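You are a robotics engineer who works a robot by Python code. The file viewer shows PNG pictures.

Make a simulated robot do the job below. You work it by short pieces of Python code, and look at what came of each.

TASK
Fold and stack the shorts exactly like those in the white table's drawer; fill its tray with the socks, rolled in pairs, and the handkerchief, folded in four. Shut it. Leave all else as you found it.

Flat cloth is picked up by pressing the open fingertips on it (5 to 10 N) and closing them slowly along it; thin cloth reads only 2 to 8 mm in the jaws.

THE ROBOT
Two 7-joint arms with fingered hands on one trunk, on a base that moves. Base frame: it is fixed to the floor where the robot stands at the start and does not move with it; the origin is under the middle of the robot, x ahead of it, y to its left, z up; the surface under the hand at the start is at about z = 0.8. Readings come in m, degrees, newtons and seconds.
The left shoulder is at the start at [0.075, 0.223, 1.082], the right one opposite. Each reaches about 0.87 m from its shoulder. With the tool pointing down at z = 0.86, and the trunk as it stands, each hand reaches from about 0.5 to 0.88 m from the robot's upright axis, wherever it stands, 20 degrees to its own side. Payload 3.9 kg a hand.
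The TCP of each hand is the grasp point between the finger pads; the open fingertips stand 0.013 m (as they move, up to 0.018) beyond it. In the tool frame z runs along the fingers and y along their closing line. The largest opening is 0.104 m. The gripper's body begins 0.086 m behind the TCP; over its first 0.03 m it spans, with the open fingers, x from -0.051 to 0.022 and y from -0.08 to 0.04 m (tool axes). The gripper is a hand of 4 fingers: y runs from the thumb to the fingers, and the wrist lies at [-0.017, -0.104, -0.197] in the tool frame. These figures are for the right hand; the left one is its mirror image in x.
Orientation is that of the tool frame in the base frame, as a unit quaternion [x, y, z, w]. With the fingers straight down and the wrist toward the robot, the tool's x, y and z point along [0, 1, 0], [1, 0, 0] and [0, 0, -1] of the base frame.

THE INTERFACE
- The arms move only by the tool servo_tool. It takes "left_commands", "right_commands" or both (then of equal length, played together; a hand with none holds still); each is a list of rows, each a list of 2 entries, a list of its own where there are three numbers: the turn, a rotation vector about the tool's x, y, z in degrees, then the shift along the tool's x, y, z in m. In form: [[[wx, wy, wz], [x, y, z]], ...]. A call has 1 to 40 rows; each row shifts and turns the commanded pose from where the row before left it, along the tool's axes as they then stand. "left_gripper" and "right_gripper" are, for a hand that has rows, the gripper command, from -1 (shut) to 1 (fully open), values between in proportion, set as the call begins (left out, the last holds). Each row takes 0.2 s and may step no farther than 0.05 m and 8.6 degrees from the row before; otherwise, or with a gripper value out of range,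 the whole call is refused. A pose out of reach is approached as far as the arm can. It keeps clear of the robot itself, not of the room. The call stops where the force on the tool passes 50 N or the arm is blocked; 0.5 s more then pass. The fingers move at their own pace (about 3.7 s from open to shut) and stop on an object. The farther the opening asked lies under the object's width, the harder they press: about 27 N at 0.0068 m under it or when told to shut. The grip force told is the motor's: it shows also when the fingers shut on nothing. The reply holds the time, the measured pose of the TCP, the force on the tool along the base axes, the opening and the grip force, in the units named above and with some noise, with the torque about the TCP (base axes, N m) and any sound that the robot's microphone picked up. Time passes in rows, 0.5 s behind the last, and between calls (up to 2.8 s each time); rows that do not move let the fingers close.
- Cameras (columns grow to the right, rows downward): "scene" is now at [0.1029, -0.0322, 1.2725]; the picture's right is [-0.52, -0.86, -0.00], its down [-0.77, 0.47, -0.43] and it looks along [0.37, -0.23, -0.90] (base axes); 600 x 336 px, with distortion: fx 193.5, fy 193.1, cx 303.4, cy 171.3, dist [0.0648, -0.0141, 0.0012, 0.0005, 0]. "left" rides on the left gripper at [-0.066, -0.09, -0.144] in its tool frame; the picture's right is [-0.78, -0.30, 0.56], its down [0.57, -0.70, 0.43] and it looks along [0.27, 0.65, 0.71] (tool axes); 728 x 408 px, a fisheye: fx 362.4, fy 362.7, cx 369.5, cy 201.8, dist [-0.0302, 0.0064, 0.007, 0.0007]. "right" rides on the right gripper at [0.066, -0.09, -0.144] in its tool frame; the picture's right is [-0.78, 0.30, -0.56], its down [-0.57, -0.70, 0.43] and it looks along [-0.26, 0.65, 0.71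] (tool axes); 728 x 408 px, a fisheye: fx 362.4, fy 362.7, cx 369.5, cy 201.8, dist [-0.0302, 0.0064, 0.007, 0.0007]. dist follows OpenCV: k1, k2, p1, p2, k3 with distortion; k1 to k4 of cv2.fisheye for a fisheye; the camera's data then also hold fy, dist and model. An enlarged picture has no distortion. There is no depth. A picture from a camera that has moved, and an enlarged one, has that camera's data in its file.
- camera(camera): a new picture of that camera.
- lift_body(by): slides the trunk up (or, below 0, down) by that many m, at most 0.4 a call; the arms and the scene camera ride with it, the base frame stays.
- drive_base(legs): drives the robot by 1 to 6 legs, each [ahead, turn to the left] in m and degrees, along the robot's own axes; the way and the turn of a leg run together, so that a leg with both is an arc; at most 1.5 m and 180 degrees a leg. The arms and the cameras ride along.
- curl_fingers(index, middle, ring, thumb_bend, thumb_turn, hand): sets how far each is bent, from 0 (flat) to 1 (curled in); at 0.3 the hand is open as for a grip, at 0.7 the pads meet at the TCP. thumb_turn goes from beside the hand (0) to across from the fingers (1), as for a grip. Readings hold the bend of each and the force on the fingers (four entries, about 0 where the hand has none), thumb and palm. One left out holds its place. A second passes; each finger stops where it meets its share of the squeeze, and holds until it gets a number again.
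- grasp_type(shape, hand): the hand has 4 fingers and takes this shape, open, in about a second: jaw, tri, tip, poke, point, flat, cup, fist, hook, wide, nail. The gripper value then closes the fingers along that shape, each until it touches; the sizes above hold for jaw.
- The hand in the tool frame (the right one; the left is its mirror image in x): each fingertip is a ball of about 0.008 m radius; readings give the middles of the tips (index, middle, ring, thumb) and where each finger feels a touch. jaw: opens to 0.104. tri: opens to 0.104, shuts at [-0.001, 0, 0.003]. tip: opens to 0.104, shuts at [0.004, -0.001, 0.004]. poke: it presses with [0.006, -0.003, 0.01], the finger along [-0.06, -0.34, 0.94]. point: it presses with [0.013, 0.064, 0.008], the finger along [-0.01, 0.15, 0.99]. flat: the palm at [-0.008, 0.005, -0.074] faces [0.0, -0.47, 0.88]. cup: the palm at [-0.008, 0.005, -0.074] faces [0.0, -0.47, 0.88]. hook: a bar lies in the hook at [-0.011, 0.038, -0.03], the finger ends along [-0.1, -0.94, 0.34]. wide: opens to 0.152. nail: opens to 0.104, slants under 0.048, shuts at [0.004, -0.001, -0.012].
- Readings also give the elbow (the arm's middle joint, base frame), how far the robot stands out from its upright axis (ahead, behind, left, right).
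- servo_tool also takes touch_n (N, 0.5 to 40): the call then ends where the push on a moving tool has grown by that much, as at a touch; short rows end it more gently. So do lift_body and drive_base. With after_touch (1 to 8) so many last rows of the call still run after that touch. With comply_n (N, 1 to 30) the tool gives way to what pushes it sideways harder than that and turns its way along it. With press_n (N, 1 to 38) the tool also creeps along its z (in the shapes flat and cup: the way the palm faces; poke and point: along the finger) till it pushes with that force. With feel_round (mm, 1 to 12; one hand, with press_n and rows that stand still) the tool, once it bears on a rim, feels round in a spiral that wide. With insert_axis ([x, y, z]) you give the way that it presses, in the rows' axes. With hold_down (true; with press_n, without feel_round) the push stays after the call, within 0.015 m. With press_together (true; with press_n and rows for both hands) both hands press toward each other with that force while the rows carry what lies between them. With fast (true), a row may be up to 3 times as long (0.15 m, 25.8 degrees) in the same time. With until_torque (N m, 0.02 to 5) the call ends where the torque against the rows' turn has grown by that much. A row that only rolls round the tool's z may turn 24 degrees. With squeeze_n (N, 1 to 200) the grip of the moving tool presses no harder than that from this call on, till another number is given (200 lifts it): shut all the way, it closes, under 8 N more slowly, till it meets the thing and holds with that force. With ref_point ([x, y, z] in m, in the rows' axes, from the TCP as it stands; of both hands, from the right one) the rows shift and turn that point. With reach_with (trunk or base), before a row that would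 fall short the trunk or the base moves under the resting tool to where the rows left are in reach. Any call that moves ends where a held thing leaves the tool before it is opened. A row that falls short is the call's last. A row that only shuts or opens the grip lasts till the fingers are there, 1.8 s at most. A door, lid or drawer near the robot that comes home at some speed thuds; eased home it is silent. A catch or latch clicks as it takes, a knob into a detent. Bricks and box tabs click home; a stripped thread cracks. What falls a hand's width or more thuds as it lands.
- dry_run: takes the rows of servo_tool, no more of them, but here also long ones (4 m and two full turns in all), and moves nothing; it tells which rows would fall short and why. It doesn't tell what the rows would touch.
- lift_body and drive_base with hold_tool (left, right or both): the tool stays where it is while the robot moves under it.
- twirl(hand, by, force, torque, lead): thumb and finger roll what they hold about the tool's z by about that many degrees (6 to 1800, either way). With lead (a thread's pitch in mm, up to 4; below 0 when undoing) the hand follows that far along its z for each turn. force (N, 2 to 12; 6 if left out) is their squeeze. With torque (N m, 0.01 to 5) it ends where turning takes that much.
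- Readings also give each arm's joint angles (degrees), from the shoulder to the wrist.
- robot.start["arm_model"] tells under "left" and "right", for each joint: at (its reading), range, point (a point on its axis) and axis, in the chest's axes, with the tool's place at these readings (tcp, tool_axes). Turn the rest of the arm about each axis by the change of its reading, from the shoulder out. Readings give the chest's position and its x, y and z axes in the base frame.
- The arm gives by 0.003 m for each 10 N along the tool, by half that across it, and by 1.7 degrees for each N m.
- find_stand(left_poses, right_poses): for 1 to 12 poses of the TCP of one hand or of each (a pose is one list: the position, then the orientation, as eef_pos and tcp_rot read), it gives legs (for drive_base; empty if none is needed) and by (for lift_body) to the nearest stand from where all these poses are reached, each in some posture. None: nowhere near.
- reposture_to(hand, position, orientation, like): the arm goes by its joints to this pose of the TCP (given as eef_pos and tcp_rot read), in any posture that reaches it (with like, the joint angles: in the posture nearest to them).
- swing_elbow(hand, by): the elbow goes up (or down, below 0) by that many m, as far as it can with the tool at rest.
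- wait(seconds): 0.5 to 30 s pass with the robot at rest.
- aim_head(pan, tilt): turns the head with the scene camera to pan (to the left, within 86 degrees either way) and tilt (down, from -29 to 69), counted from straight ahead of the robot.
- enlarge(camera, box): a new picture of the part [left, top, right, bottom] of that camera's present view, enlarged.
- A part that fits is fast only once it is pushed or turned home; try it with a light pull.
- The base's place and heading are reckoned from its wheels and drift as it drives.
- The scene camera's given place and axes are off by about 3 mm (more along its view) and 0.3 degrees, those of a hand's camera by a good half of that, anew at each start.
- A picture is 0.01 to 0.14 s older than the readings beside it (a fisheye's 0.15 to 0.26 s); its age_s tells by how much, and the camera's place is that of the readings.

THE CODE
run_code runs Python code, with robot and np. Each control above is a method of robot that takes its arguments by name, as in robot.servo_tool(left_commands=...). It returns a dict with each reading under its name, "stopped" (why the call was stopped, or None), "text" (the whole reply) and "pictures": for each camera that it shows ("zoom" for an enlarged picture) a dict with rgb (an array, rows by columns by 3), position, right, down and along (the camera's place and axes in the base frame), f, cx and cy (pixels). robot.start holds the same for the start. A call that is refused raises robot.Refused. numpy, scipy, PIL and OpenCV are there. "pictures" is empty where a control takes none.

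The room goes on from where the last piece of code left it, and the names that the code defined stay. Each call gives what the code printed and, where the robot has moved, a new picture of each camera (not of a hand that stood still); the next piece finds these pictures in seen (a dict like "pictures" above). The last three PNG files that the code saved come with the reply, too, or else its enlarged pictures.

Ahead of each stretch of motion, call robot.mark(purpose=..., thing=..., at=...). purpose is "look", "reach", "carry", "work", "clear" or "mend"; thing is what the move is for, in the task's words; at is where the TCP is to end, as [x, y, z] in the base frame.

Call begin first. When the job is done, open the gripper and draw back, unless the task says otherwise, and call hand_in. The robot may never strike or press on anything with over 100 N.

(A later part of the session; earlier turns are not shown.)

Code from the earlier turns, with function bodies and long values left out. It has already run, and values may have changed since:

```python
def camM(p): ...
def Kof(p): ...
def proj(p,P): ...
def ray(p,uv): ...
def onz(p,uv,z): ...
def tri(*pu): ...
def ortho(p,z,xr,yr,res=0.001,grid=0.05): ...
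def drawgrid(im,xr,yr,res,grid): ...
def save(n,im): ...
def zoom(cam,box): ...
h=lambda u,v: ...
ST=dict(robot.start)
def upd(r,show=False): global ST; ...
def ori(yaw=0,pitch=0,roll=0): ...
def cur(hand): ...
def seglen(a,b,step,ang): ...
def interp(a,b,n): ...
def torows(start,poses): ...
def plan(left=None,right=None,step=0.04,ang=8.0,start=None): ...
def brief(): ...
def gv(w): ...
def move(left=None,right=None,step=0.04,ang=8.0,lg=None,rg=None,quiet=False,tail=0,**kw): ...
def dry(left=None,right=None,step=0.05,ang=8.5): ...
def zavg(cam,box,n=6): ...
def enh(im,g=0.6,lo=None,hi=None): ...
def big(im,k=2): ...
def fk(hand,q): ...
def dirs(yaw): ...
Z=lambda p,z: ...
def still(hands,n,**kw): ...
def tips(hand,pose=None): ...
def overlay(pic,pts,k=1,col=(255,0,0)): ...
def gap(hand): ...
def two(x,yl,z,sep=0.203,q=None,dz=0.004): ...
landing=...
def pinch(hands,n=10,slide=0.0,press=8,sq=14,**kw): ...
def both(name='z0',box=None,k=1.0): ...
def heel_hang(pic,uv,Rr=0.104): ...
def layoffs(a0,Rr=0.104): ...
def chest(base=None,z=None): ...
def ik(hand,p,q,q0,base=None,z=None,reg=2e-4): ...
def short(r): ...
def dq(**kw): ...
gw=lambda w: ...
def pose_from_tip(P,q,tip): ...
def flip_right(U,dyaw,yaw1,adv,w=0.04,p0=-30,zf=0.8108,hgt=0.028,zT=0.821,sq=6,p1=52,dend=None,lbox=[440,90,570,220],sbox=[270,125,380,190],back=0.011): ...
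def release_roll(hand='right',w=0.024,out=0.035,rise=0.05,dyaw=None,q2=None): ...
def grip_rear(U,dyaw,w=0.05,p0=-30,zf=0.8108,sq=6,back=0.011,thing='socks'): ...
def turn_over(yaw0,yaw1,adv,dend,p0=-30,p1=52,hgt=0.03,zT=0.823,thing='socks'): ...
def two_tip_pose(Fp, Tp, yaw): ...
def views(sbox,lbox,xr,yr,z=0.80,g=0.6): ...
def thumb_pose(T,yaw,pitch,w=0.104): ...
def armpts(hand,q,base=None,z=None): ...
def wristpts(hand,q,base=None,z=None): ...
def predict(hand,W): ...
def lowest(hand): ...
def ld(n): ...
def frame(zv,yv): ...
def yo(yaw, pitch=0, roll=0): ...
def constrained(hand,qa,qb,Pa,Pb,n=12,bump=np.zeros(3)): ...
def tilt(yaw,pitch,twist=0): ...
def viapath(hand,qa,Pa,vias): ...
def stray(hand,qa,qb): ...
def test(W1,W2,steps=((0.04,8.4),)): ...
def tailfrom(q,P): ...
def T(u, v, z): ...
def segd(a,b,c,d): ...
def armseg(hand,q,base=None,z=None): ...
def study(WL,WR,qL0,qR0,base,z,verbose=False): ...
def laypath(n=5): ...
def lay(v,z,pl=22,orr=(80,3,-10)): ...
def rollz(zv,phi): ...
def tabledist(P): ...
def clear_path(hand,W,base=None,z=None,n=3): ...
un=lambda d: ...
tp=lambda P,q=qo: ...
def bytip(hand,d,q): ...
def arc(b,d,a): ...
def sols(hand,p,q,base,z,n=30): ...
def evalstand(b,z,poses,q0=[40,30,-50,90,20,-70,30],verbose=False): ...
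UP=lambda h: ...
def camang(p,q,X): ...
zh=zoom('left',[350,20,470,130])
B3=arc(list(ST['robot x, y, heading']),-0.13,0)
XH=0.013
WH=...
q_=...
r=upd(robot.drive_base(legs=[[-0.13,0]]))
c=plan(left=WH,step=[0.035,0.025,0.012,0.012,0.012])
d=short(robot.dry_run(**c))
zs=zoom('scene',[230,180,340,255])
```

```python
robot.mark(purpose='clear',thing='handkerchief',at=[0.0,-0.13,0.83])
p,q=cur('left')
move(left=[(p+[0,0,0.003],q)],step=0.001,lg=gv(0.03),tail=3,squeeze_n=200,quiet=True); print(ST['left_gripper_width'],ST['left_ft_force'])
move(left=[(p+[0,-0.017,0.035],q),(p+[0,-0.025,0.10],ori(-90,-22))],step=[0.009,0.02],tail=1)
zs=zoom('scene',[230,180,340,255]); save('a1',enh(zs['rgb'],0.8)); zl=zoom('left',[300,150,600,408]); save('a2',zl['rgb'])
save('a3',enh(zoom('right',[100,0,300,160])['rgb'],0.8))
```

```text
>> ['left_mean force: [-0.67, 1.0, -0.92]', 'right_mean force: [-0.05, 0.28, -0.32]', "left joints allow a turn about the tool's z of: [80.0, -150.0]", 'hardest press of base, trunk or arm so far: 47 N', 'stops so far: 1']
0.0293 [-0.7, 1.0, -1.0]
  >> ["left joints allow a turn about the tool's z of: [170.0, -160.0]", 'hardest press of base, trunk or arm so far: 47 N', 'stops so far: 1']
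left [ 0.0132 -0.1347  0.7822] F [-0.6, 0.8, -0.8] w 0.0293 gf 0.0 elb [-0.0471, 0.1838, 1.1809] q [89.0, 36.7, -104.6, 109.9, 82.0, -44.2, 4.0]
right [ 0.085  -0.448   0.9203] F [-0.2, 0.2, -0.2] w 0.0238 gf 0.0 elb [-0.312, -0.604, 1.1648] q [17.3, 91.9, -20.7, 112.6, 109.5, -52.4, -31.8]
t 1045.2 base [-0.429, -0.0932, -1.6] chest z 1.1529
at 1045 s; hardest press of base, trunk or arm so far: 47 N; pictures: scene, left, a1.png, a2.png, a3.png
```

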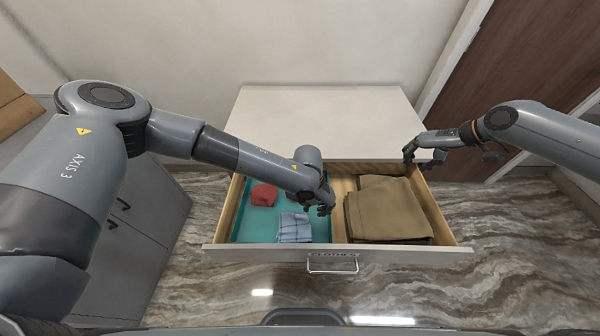

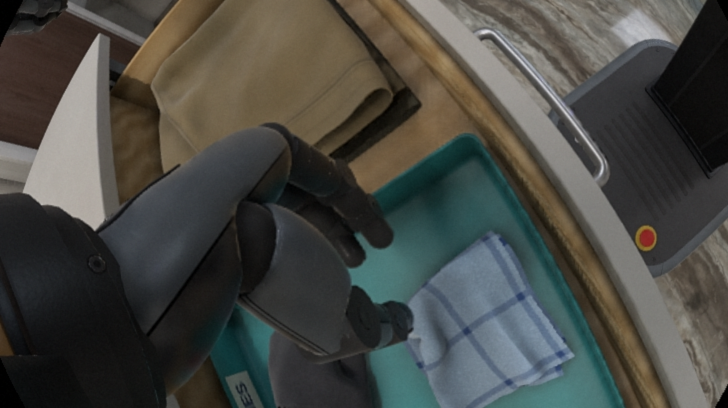

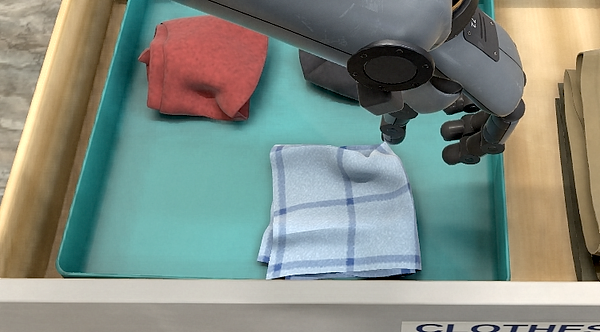

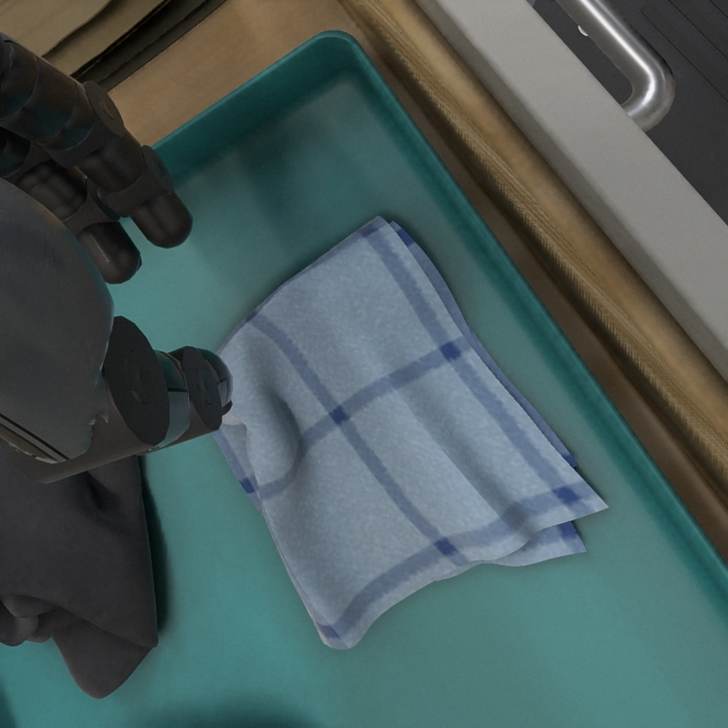

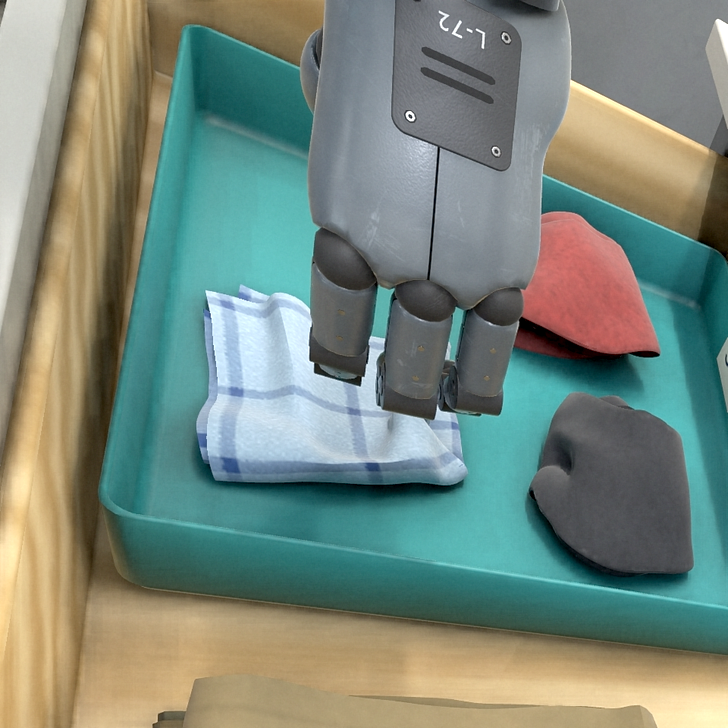

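```python
a=ortho(zl,0.668,(-0.09,0.11),(-0.17,0.06),res=0.0003,grid=0.025); save('a1',enh(a,0.8))
z2=zoom('scene',[268,205,322,248]); save('a2',enh(z2['rgb'],0.9))
z3=zoom('left',[390,300,510,408]); save('a3',enh(z3['rgb'],0.8))
```

```text
at 1045 s; hardest press of base, trunk or arm so far: 47 N; pictures: a1.png, a2.png, a3.png
```

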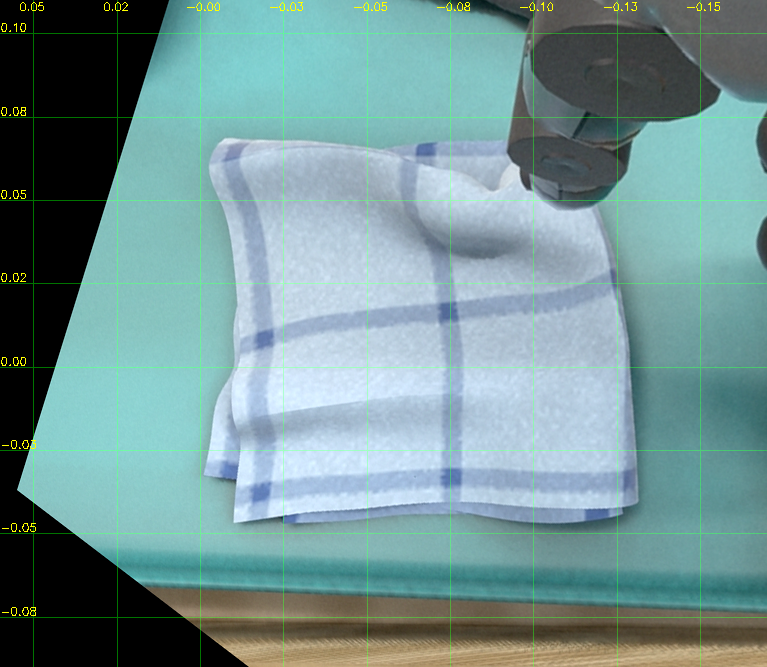

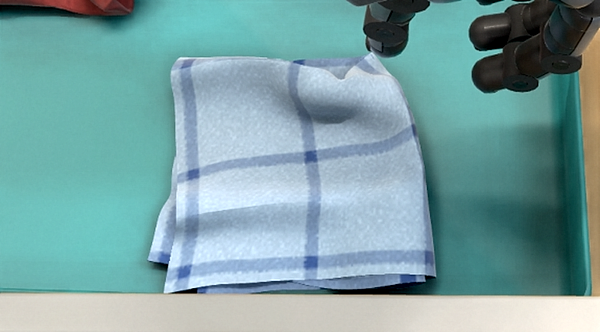

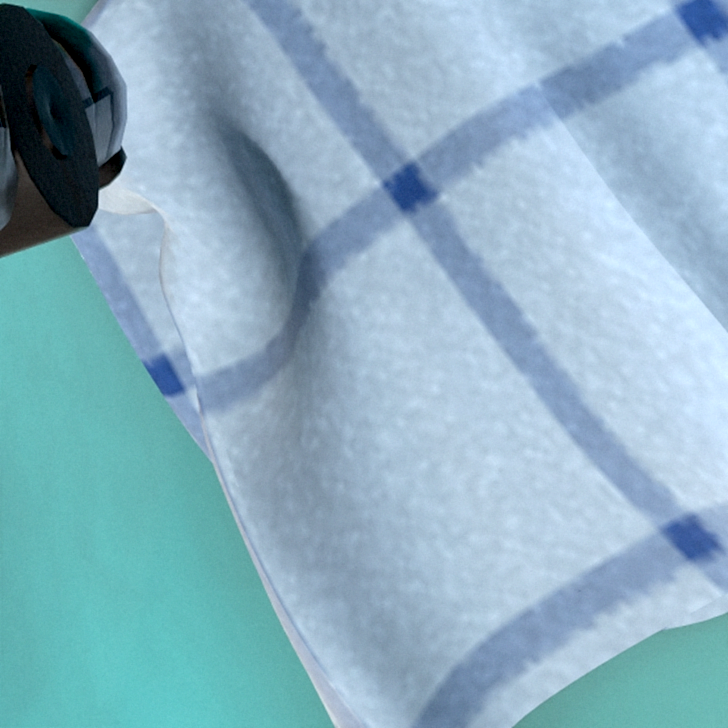

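```python
print('stripe crossing',tri((z2,(310,156)),(zl,(338,414))))
print('near crossing',tri((z2,(311,262)),(zl,(452,349))))
print('near-left crossing',tri((z2,(184,272)),(zl,(570,495))))
print('bulge stripe end',tri((z2,(293,72)),(z3,(200,395))))
print('bulge notch',tri((z2,(340,78)),(z3,(165,212))))
print('bottom stripe',tri((z2,(300,62)),(z3,(165,375))))
print('far-left corner',tri((z2,(184,63)),(zl,(335,637))))
```

```text
stripe crossing (array([ 0.0147, -0.0764,  0.6731]), [0.0012, 0.0012])
near crossing (array([-0.0344, -0.0765,  0.6664]), [0.0012, 0.0012])
near-left crossing (array([-0.0391, -0.019 ,  0.6705]), [0.0007, 0.0007])
bulge stripe end (array([ 0.0486, -0.0687,  0.6959]), [0.002, 0.002])
bulge notch (array([ 0.0343, -0.0918,  0.714 ]), [0.001, 0.001])
bottom stripe (array([ 0.0508, -0.0728,  0.7   ]), [0.001, 0.001])
far-left corner (array([ 0.0515, -0.0177,  0.6978]), [0.0006, 0.0006])
at 1045 s; hardest press of base, trunk or arm so far: 47 N; pictures: none, as the robot has not moved
```

```python
z4=zoom('right',[150,60,240,125]); save('a1',enh(z4['rgb'],0.9)); print(z4['position'],zl['position'],z2['position'])
```

```text
[-0.0236 -0.4748  1.0642] [-0.0525 -0.1059  0.9486] [-0.2993 -0.0964  1.3609]
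at 1045 s; hardest press of base, trunk or arm so far: 47 N; pictures: a1.png
```

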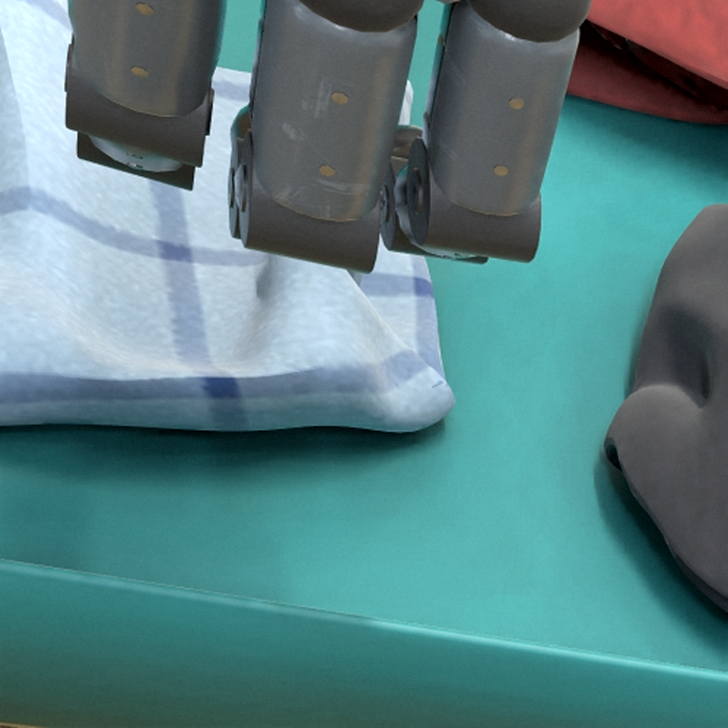

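```python
print('crossing',tri((z4,(175,252)),(zl,(338,414))))
print('bottom stripe',tri((z4,(423,288)),(z3,(165,375))))
print('fold stripe',tri((z4,(220,387)),(zl,(253,318))))
# epipolar line of the notch seen from the left camera, in the right camera
for z_ in (0.67,0.68,0.69,0.70): 
    X=onz(z3,(165,212),z_)[0]; print(z_,X.round(3),proj(z4,[X]).round())
```

```text
crossing (array([ 0.0211, -0.0728,  0.6508]), [0.0005, 0.0005])
bottom stripe (array([ 0.074 , -0.0648,  0.6476]), [0.0003, 0.0003])
fold stripe (array([ 0.0268, -0.1231,  0.6651]), [0.0, 0.0])
0.67 [ 0.051 -0.088  0.67 ] [[337. 275.]]
0.68 [ 0.047 -0.089  0.68 ] [[325. 242.]]
0.69 [ 0.044 -0.089  0.69 ] [[312. 207.]]
0.7 [ 0.04 -0.09  0.7 ] [[299. 171.]]
at 1045 s; hardest press of base, trunk or arm so far: 47 N; pictures: none, as the robot has not moved
```

```python
qs=ori(-91,0); PS=np.array([0.042,-0.078,0.66])
W=[(PS+UP(0.075),ori(-91,-4)),(PS+UP(0.03),qs)]
print(dq(left=W+[(PS,qs)])); print(predict('left',W+[(PS,qs)]))
robot.mark(purpose='work',thing='handkerchief',at=[float(x) for x in PS])
move(left=W,step=[0.025,0.015],quiet=True)
a,zz=landing('left',0.657,box=[280,150,600,408]); save('a1',a)
save('a2',enh(zoom('right',[130,40,260,150])['rgb'],0.9))
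```

```text
every row is in reach
(array([1.08 , 0.88 , 0.857, 0.813]), array([  64.,   45., -100.,   96.,   96.,  -22.,  -39.]))
  >> ["left joints allow a turn about the tool's z of: [160.0, 0.0]", 'hardest press of base, trunk or arm so far: 47 N', 'stops so far: 1']
at 1047 s; hardest press of base, trunk or arm so far: 47 N; pictures: scene, left, a1.png, a2.png
```

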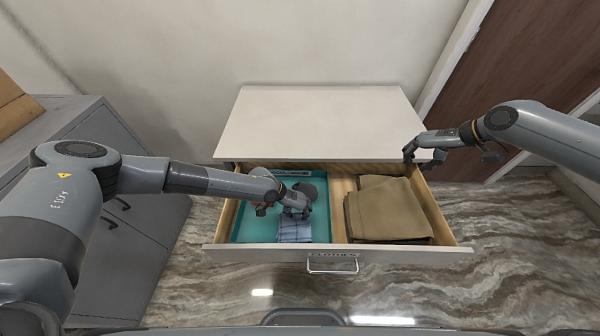

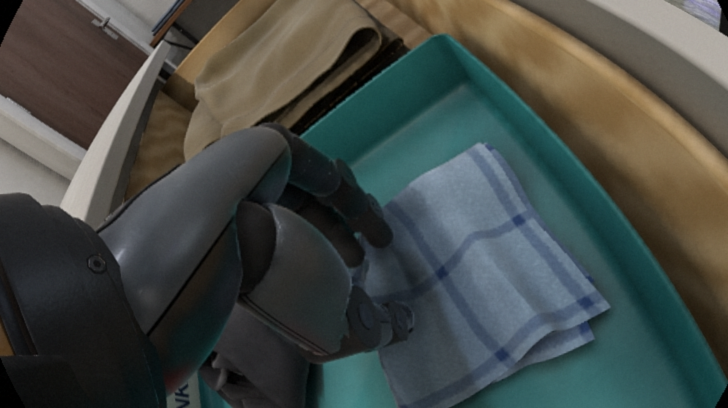

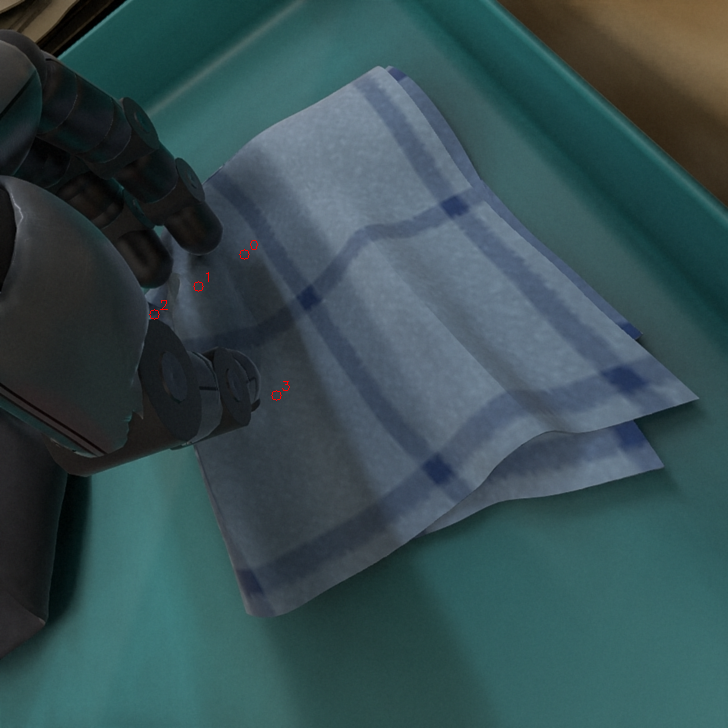

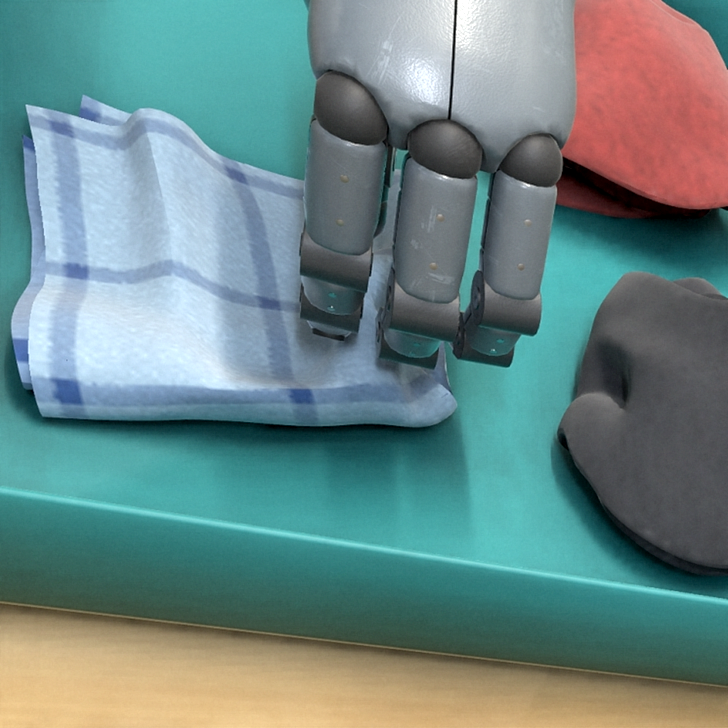

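```python
r=move(left=[(PS+[0.002,0,-0.006],qs)],step=0.004,touch_n=2.0); print(r['stopped'],lowest('left'))
p,q=cur('left')
if r['stopped']:
    move(left=[(p+[0.001,-0.008,0.0012],qs)],step=0.0021,lg=gv(0.05),tail=1); 
p,q=cur('left')
move(left=[(p+[0,0,0.02],qs),(p+[-0.005,-0.01,0.085],ori(-88,-3))],step=[0.007,0.022],quiet=True)
zl=zoom('left',[300,150,600,408]); save('a1',enh(zl['rgb'],0.8))
save('a2',enh(zoom('right',[130,40,260,150])['rgb'],0.9))
save('a3',enh(zoom('scene',[268,205,322,248])['rgb'],0.9))
```

```text
STOPPED: stopped in row 9 (left hand): the force on the tool changed by as much as was asked; the commanded pose now lies on the row's line, as far along as the tool got
  >> ["left joints allow a turn about the tool's z of: [160.0, 0.0]", 'hardest press of base, trunk or arm so far: 47 N', 'stops so far: 1', "stopped in row 9 (left hand): the force on the tool changed by as much as was asked; the commanded pose now lies on the row's line, as far along as the tool got"]
left [ 0.0437 -0.0779  0.665 ] F [-0.5, 0.3, 1.5] w 0.0299 gf 0.0 elb [-0.085, 0.255, 1.0859] q [65.8, 44.8, -100.6, 97.1, 97.3, -21.8, -38.6]
right [ 0.0847 -0.4477  0.9206] F [0.1, 0.7, -0.1] w 0.0238 gf 0.1 elb [-0.312, -0.604, 1.1648] q [17.3, 91.9, -20.7, 112.6, 109.5, -52.4, -31.8]
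t 1049.2 base [-0.429, -0.0932, -1.6] chest z 1.1529
stopped in row 9 (left hand): the force on the tool changed by as much as was asked; the commanded pose now lies on the row's line, as far along as the tool got [1.086 0.885 0.862 0.818]
  >> ["left joints allow a turn about the tool's z of: [160.0, 0.0]", 'hardest press of base, trunk or arm so far: 47 N', 'stops so far: 1']
left [ 0.0446 -0.0862  0.6662] F [-0.5, 0.2, 0.1] w 0.0377 gf 3.6 elb [-0.0812, 0.25, 1.0871] q [66.7, 43.8, -101.8, 97.3, 94.4, -20.4, -34.7]
right [ 0.0849 -0.4477  0.9206] F [-0.2, 0.6, -0.2] w 0.0238 gf 0.0 elb [-0.312, -0.604, 1.1648] q [17.3, 92.0, -20.7, 112.6, 109.5, -52.4, -31.8]
t 1050.8 base [-0.429, -0.0932, -1.6] chest z 1.1529
STOPPED: stopped in row 3 (left hand): the held thing left the tool; the commanded pose is now the measured one
  >> ["left joints allow a turn about the tool's z of: [160.0, 0.0]", 'hardest press of base, trunk or arm so far: 47 N', 'stops so far: 1', 'stopped in row 3 (left hand): the held thing left the tool; the commanded pose is now the measured one']
at 1052 s; hardest press of base, trunk or arm so far: 47 N; pictures: scene, left, a1.png, a2.png, a3.png
```

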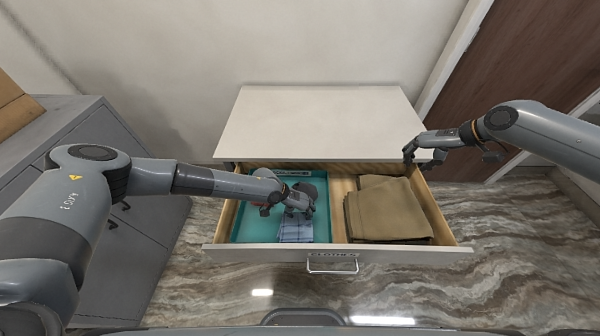

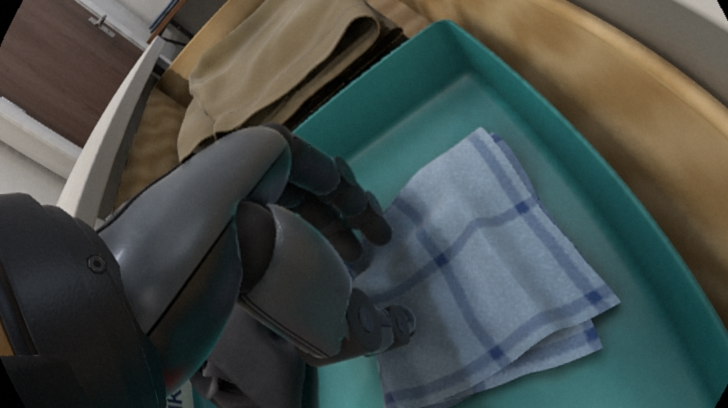

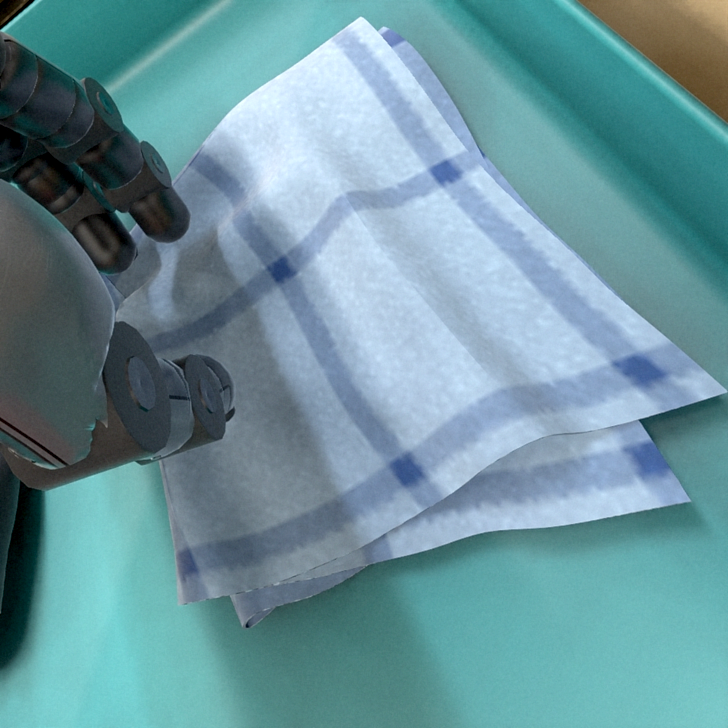

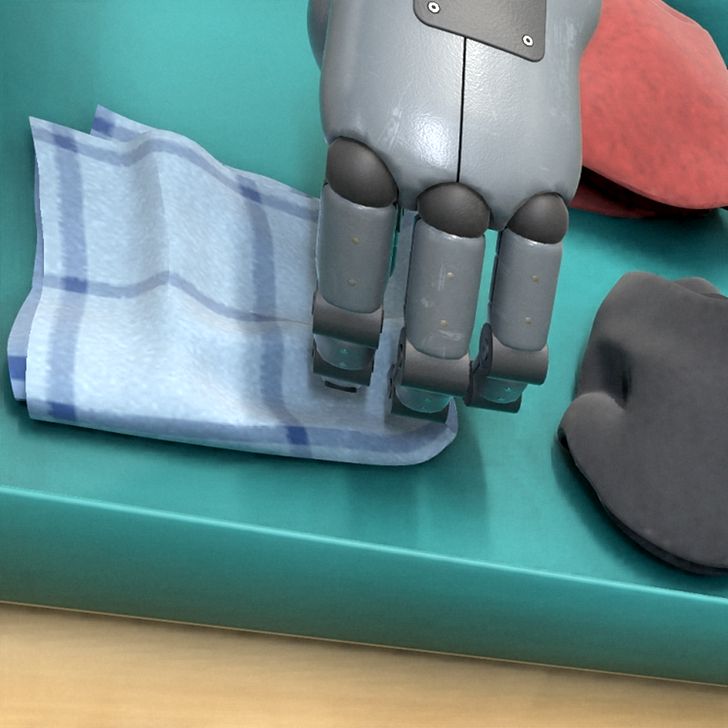

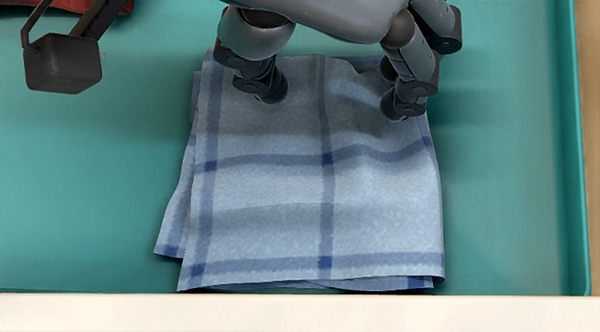

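```python
p,q=cur('left')
robot.mark(purpose='clear',thing='handkerchief',at=[0.02,-0.05,0.84])
move(left=[(p+[0,0,0.04],qs),(np.array([0.02,-0.03,0.84]),ori(-60,8))],step=[0.02,0.035],quiet=True)
zs=zoom('scene',[195,165,480,290])
save('a1',enh(zoom('scene',[225,165,345,255])['rgb'],0.85))
save('a2',enh(zoom('right',[90,0,340,170])['rgb'],0.85))
save('a3',ortho(zs,0.775,(-0.2,0.3),(-0.65,0.25),res=0.001))
```

```text
>> ["left joints allow a turn about the tool's z of: [10.0, -100.0]", 'hardest press of base, trunk or arm so far: 47 N', 'stops so far: 1']
at 1054 s; hardest press of base, trunk or arm so far: 47 N; pictures: scene, left, a1.png, a2.png, a3.png
```

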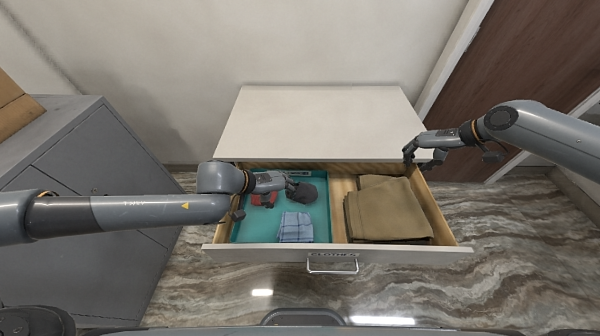

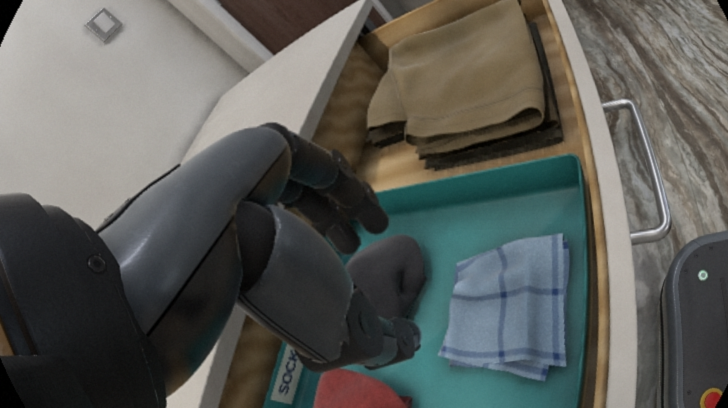

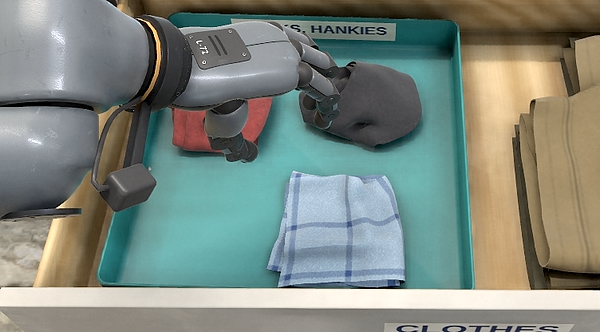

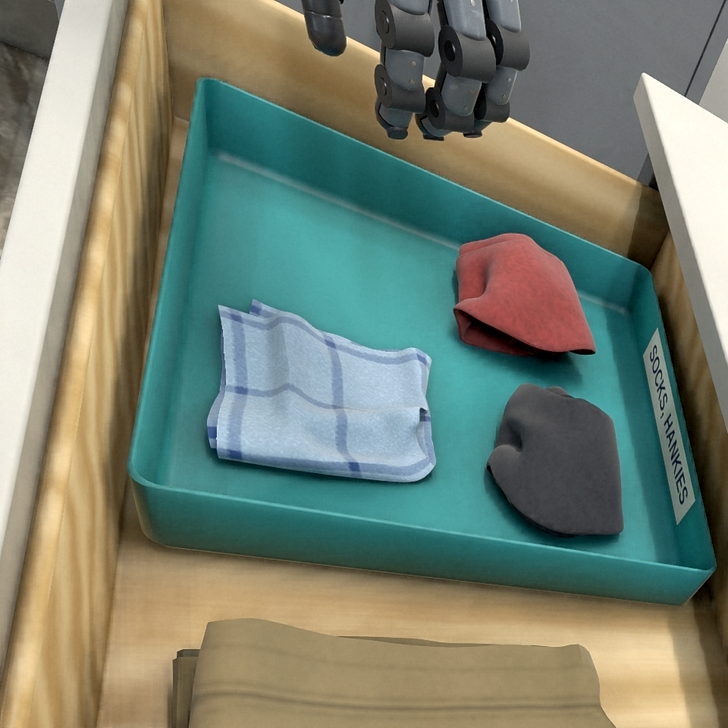

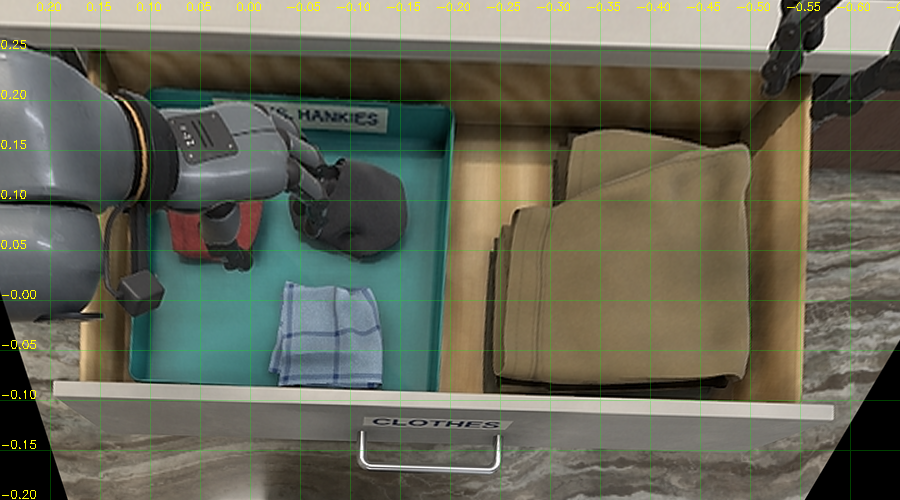

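```python
zh=zoom('left',[355,85,445,175]); im=zh['rgb'].astype(float); im=(255*(im/ im.max())**0.5).astype(np.uint8); save('a1',im)
save('a2',enh(zoom('left',[360,0,580,180])['rgb'],0.7))
save('a3',enh(zoom('left',[330,220,590,408])['rgb'],0.7)); brief()
```

```text
left [ 0.0193 -0.0296  0.8401] F [-0.6, -0.2, 0.3] w 0.0496 gf 0.1 elb [-0.195, 0.3799, 1.139] q [52.7, 78.6, -83.9, 135.3, 37.9, -25.4, 34.0]
right [ 0.0845 -0.4476  0.9208] F [-0.1, 0.7, -0.3] w 0.0238 gf 0.0 elb [-0.312, -0.604, 1.1648] q [17.3, 91.9, -20.7, 112.6, 109.5, -52.4, -31.8]
t 1053.8 base [-0.429, -0.0932, -1.6] chest z 1.1529
at 1054 s; hardest press of base, trunk or arm so far: 47 N; pictures: a1.png, a2.png, a3.png
```

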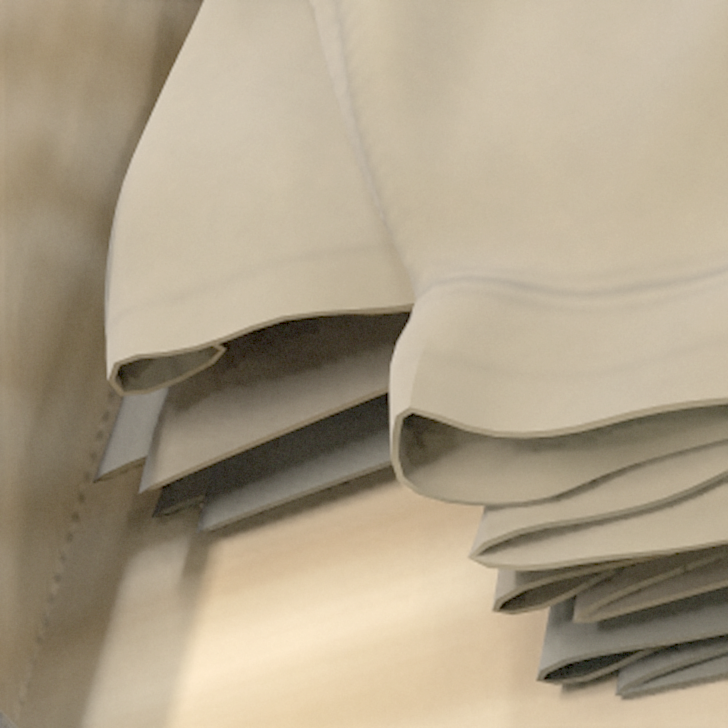

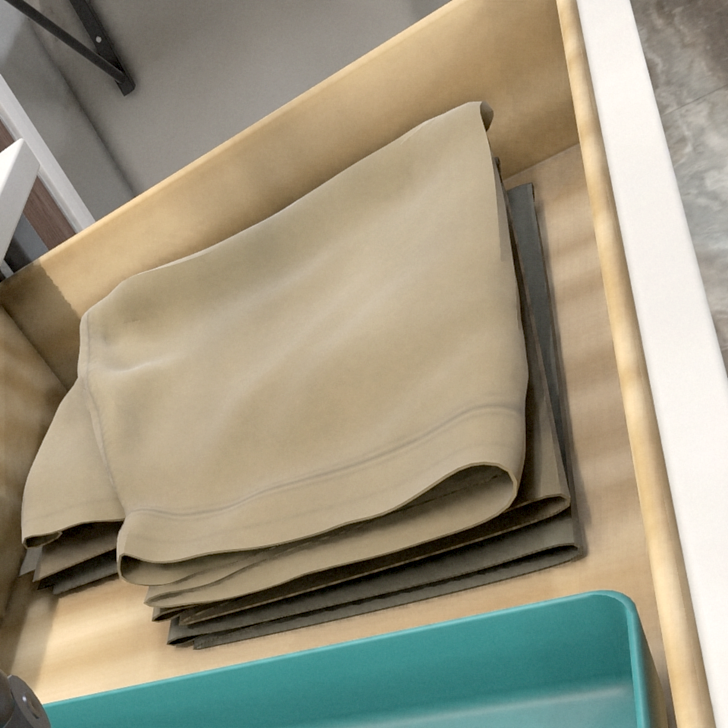

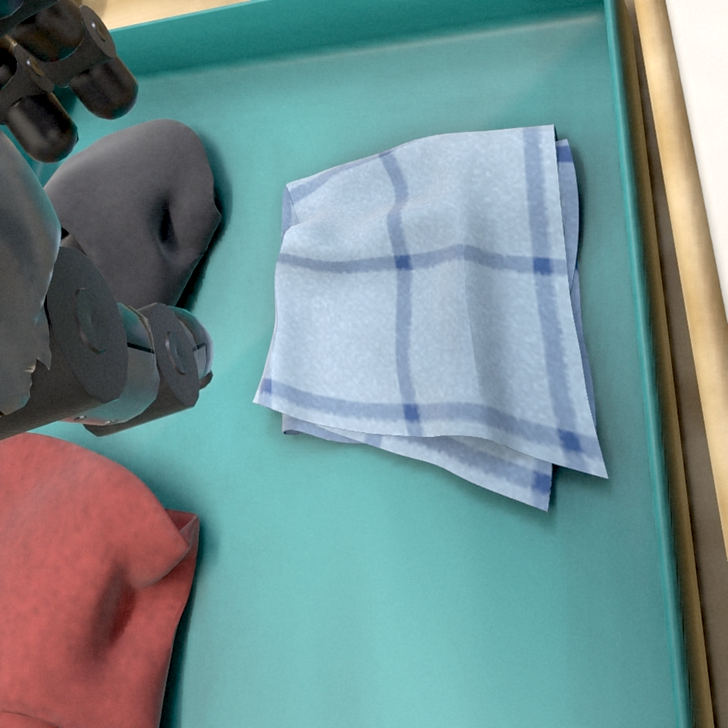

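```python
zsc=zoom('scene',[350,165,440,245]); zrc=zoom('right',[230,200,420,408])
ims=[]
for z_ in (0.675,0.695,0.715):
    a=ortho(zsc,z_,(0.10,0.27),(-0.58,-0.30),res=0.0006); b=ortho(zrc,z_,(0.10,0.27),(-0.58,-0.30),res=0.0006)
    ims.append(np.hstack([enh(a),enh(b)]))
save('a1',np.vstack(ims)); save('a2',enh(zrc['rgb'])); print(zrc['position'])
```

```text
[-0.0242 -0.4743  1.0646]
at 1054 s; hardest press of base, trunk or arm so far: 47 N; pictures: a1.png, a2.png
```

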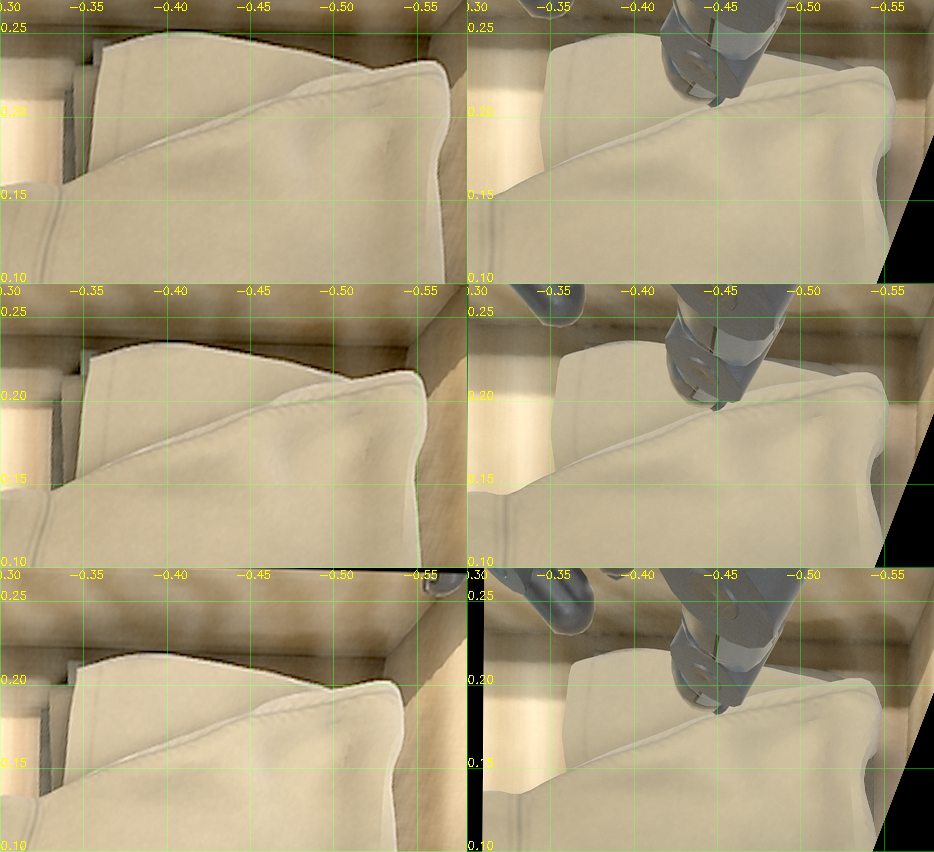

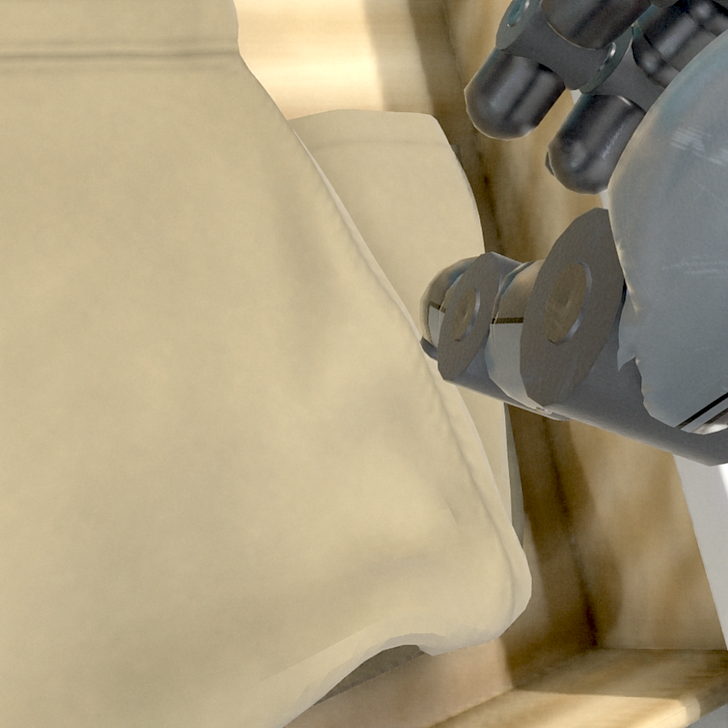

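```python
dd=np.array([np.cos(np.radians(-1.9)),np.sin(np.radians(-1.9)),0])
for yy in (-0.05,0.0,0.06):
  for pt in (45,55):
    qp=ori(-2,pt); S0=np.array([-0.14+0.032*(yy+0.0),yy,0.70])
    W=[(np.array([-0.10,yy*0.7,0.845]),ori(-25,30)),(S0+[-0.012,0,0.10],ori(-8,pt-5)),(S0,qp),(S0+0.39*dd,qp)]
    c=plan(left=W,step=[0.04,0.035,0.03,0.03]); print(yy,pt,len(c['left_commands']),short(robot.dry_run(**c))[:200])
    clear_path('left',W)
```

```text
-0.05 45 26 left hand would fall short: row 7, 8, 9 (row 7: the arm would meet the robot's body; short by 0.024 m and 7.0 degrees; another posture of the arm reaches the last pose; with reach_with the robot looks
    left [  62.   65. -133.  142.  -52.  -80.  121.] 0.004 clear 0.367
    left [  38.   40. -126.  126.  -58. -112.  117.] 0.0 clear 0.462
    left [  30.   31. -123.  100.  -56. -112.  129.] 0.0 clear 0.465
    left [  54.   24. -107.   58.  -35.  -62.  143.] 0.0 clear 0.148
-0.05 55 27 left hand would fall short: row 7, 8, 9, 10, 11, 12, 13, 14 (row 7: the arm would meet the robot's body; short by 0.018 m and 7.0 degrees; another posture of the arm reaches the last pose; with reach_
    left [  62.   65. -133.  142.  -52.  -80.  121.] 0.004 clear 0.367
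    left [  34.   39. -124.  118.  -69. -113.  117.] 0.0 clear 0.463
    left [  24.   29. -119.   90.  -66. -113.  130.] 0.0 clear 0.48
    left [  49.   19. -105.   47.  -46.  -67.  149.] 0.0 clear 0.155
0.0 45 26 every row is in reach
    left [  72.   71. -145.  142.  -58.  -77.  129.] 0.005 clear 0.367
    left [  44.   49. -134.  129.  -60. -112.  124.] 0.0 clear 0.473
    left [  33.   38. -128.  104.  -56. -113.  135.] 0.0 clear 0.471
    left [  56.   31. -113.   63.  -34.  -63.  148.] 0.0 clear 0.148
0.0 55 27 every row is in reach
    left [  72.   71. -145.  142.  -58.  -77.  129.] 0.005 clear 0.367
    left [  37.   48. -130.  121.  -71. -113.  123.] 0.0 clear 0.48
    left [  25.   37. -121.   94.  -68. -113.  134.] 0.0 clear 0.49
    left [  49.   26. -107.   52.  -47.  -68.  153.] 0.0 clear 0.156
0.06 45 26 every row is in reach
    left [-36.  79. -34. 142. -69. -32. 109.] 0.0 clear 0.368
    left [-42.  65. -46. 130. -98. -53. 124.] 0.0 clear 0.505
    left [ -32.   48.  -51.  105. -108.  -59.  135.] 0.0 clear 0.539
    left [ 19.  26. -42.  60. -90. -31. 135.] 0.0 clear 0.149
0.06 55 27 every row is in reach
    left [-36.  79. -34. 142. -69. -32. 109.] 0.0 clear 0.368
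    left [ -39.   62.  -48.  123. -109.  -60.  134.] 0.0 clear 0.508
    left [ -30.   45.  -52.   97. -117.  -68.  143.] 0.0 clear 0.546
    left [  21.   24.  -44.   52. -107.  -41.  152.] 0.0 clear 0.156
at 1054 s; hardest press of base, trunk or arm so far: 47 N; pictures: scene
```

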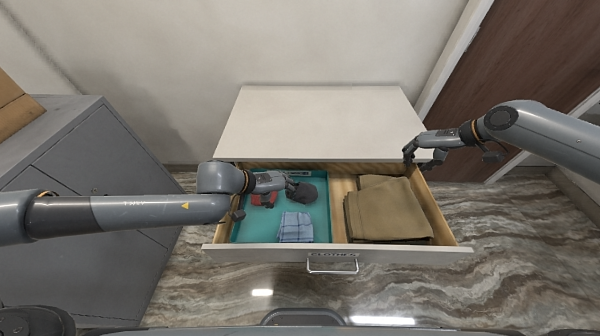

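```python
for yy,yw in ((-0.06,-30),(-0.03,-25),(0.0,-25),(-0.06,-40)):
    pt=45; qp=ori(yw,pt); S0=np.array([-0.142+0.032*(yy+0.0),yy,0.70])
    W=[(np.array([-0.10,yy*0.7,0.84]),ori(-45,32)),(S0+[-0.012,0,0.10],ori(yw-5,pt-2)),(S0,qp),(S0+0.39*dd,qp)]
    c=plan(left=W,step=[0.04,0.035,0.03,0.03]); print(yy,yw,len(c['left_commands']),short(robot.dry_run(**c))[:160])
    clear_path('left',W)
```

```text
-0.06 -30 24 every row is in reach
    left [-30.  58. -41. 141. -31. -14.  50.] 0.0 clear 0.356
    left [-62.  21. -37. 129. -43.  16.  25.] 0.0 clear 0.472
    left [-56.   6. -32. 106. -36.  29.  14.] 0.0 clear 0.514
    left [ 15.   3. -22.  57. -20.  13.  27.] 0.0 clear 0.124
-0.03 -25 24 every row is in reach
    left [-35.  59. -36. 142. -27. -10.  46.] 0.0 clear 0.356
    left [-64.  25. -38. 134. -17.  13.   1.] 0.0 clear 0.476
    left [-56.  13. -35. 111. -11.  24.  -4.] 0.0 clear 0.521
    left [ 13.   5. -23.  66.   5.   7.   5.] 0.0 clear 0.131
0.0 -25 24 every row is in reach
    left [-40.  60. -30. 142. -24.  -6.  45.] 0.0 clear 0.356
    left [-64.  30. -34. 136.  -8.  14.  -2.] 0.0 clear 0.477
    left [-55.  19. -33. 114.  -4.  25.  -6.] 0.0 clear 0.521
    left [ 12.  11. -25.  68.  12.   7.   3.] 0.0 clear 0.131
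-0.06 -40 24 every row is in reach
    left [-30.  58. -41. 141. -31. -14.  50.] 0.0 clear 0.356
    left [-53.  34. -36. 129. -39.  15.  31.] 0.0 clear 0.466
    left [-49.  18. -34. 107. -33.  27.  20.] 0.0 clear 0.496
    left [ 22.  13. -33.  52. -16.  21.  37.] 0.0 clear 0.106
at 1054 s; hardest press of base, trunk or arm so far: 47 N; pictures: scene
```

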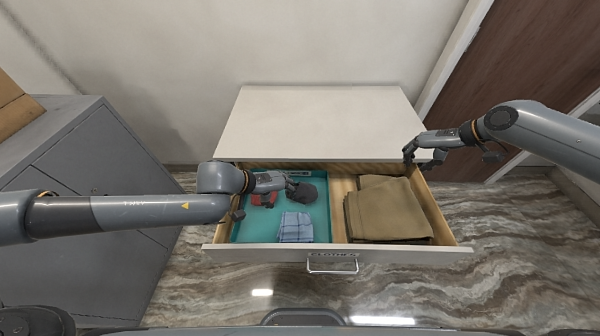

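```python
yy=-0.055; qp=ori(-30,53); S0=np.array([-0.146,yy,0.695])
W=[(np.array([-0.10,-0.04,0.84]),ori(-45,34)),(S0+[-0.012,0,0.10],ori(-35,48)),(S0,qp)]
c=plan(left=W+[(S0+0.39*dd,qp)],step=[0.035,0.025,0.025,0.02]); d=short(robot.dry_run(**c)); print(len(c['left_commands']),d)
if 'every row' in d:
    robot.mark(purpose='reach',thing='drawer',at=[float(x) for x in S0])
    move(left=W,step=[0.035,0.025,0.025],lg=-1,squeeze_n=15); print(tips('left').round(3),lowest('left'))
```

```text
32 every row is in reach
  >> ["left joints allow a turn about the tool's z of: [280.0, -90.0]", 'hardest press of base, trunk or arm so far: 47 N', 'stops so far: 1']
left [-0.1464 -0.0547  0.6948] F [-0.5, -0.5, 1.0] w 0.0 gf 2.9 elb [-0.4128, 0.324, 0.9459] q [-16.7, 47.6, -61.6, 98.4, -127.9, -50.7, 148.3]
right [ 0.0849 -0.4477  0.9206] F [-0.1, 0.3, -0.3] w 0.0238 gf 0.0 elb [-0.312, -0.604, 1.1648] q [17.4, 92.0, -20.6, 112.6, 109.5, -52.4, -31.8]
t 1056.8 base [-0.429, -0.0932, -1.6] chest z 1.1524
[[-0.145 -0.064  0.697]
 [-0.137 -0.048  0.694]
 [-0.129 -0.03   0.698]
 [-0.148 -0.053  0.688]] [0.946 0.698 0.731 0.73 ]
at 1057 s; hardest press of base, trunk or arm so far: 47 N; pictures: scene, left
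```

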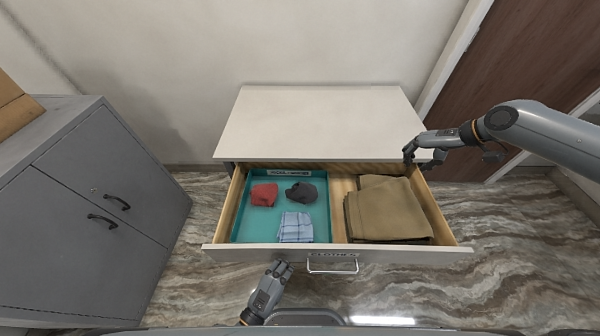

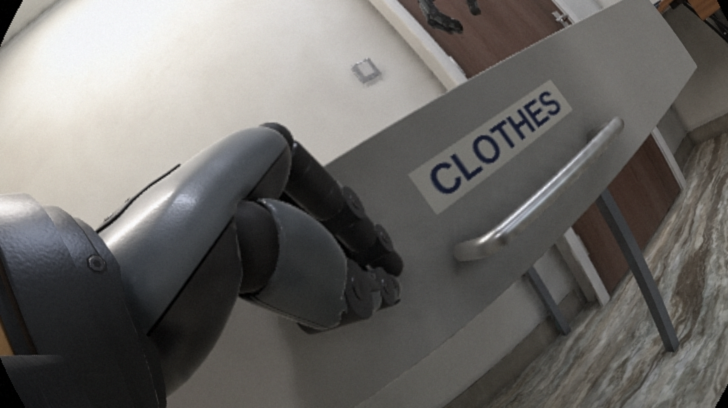

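```python
save('a1',enh(zoom('scene',[205,150,465,270])['rgb'],0.85))
p,q=cur('left')
robot.mark(purpose='work',thing='drawer',at=[0.23,-0.067,0.695])
r=move(left=[(S0+0.025*dd,qp),(S0+0.05*dd,qp),(S0+0.30*dd,qp),(S0+0.34*dd,qp)],step=[0.006,0.009,0.014,0.008]); print(r['stopped'])
save('a2',enh(zoom('scene',[205,110,465,230])['rgb'],0.85))
```

```text
>> ['left_touch: [-, [0.0146, 0.0209, 0.0007], [0.0344, 0.0144, -0.0061], -]', "left joints allow a turn about the tool's z of: [150.0, -100.0]", 'hardest press of base, trunk or arm so far: 47 N', 'stops so far: 1']
left [ 0.1878 -0.0659  0.6977] F [-15.1, 1.3, 5.3] w 0.0 gf 3.0 elb [-0.192, 0.2471, 0.9361] q [27.9, 32.9, -63.3, 60.1, -118.0, -37.0, 171.0]
right [ 0.083  -0.4477  0.922 ] F [-0.1, 0.2, 0.0] w 0.0238 gf 0.1 elb [-0.312, -0.604, 1.1648] q [17.3, 92.0, -20.6, 112.6, 109.5, -52.4, -31.8]
t 1063.7 base [-0.4291, -0.0932, -1.6] chest z 1.1527
None
at 1064 s; hardest press of base, trunk or arm so far: 47 N; pictures: scene, left, a1.png, a2.png
```

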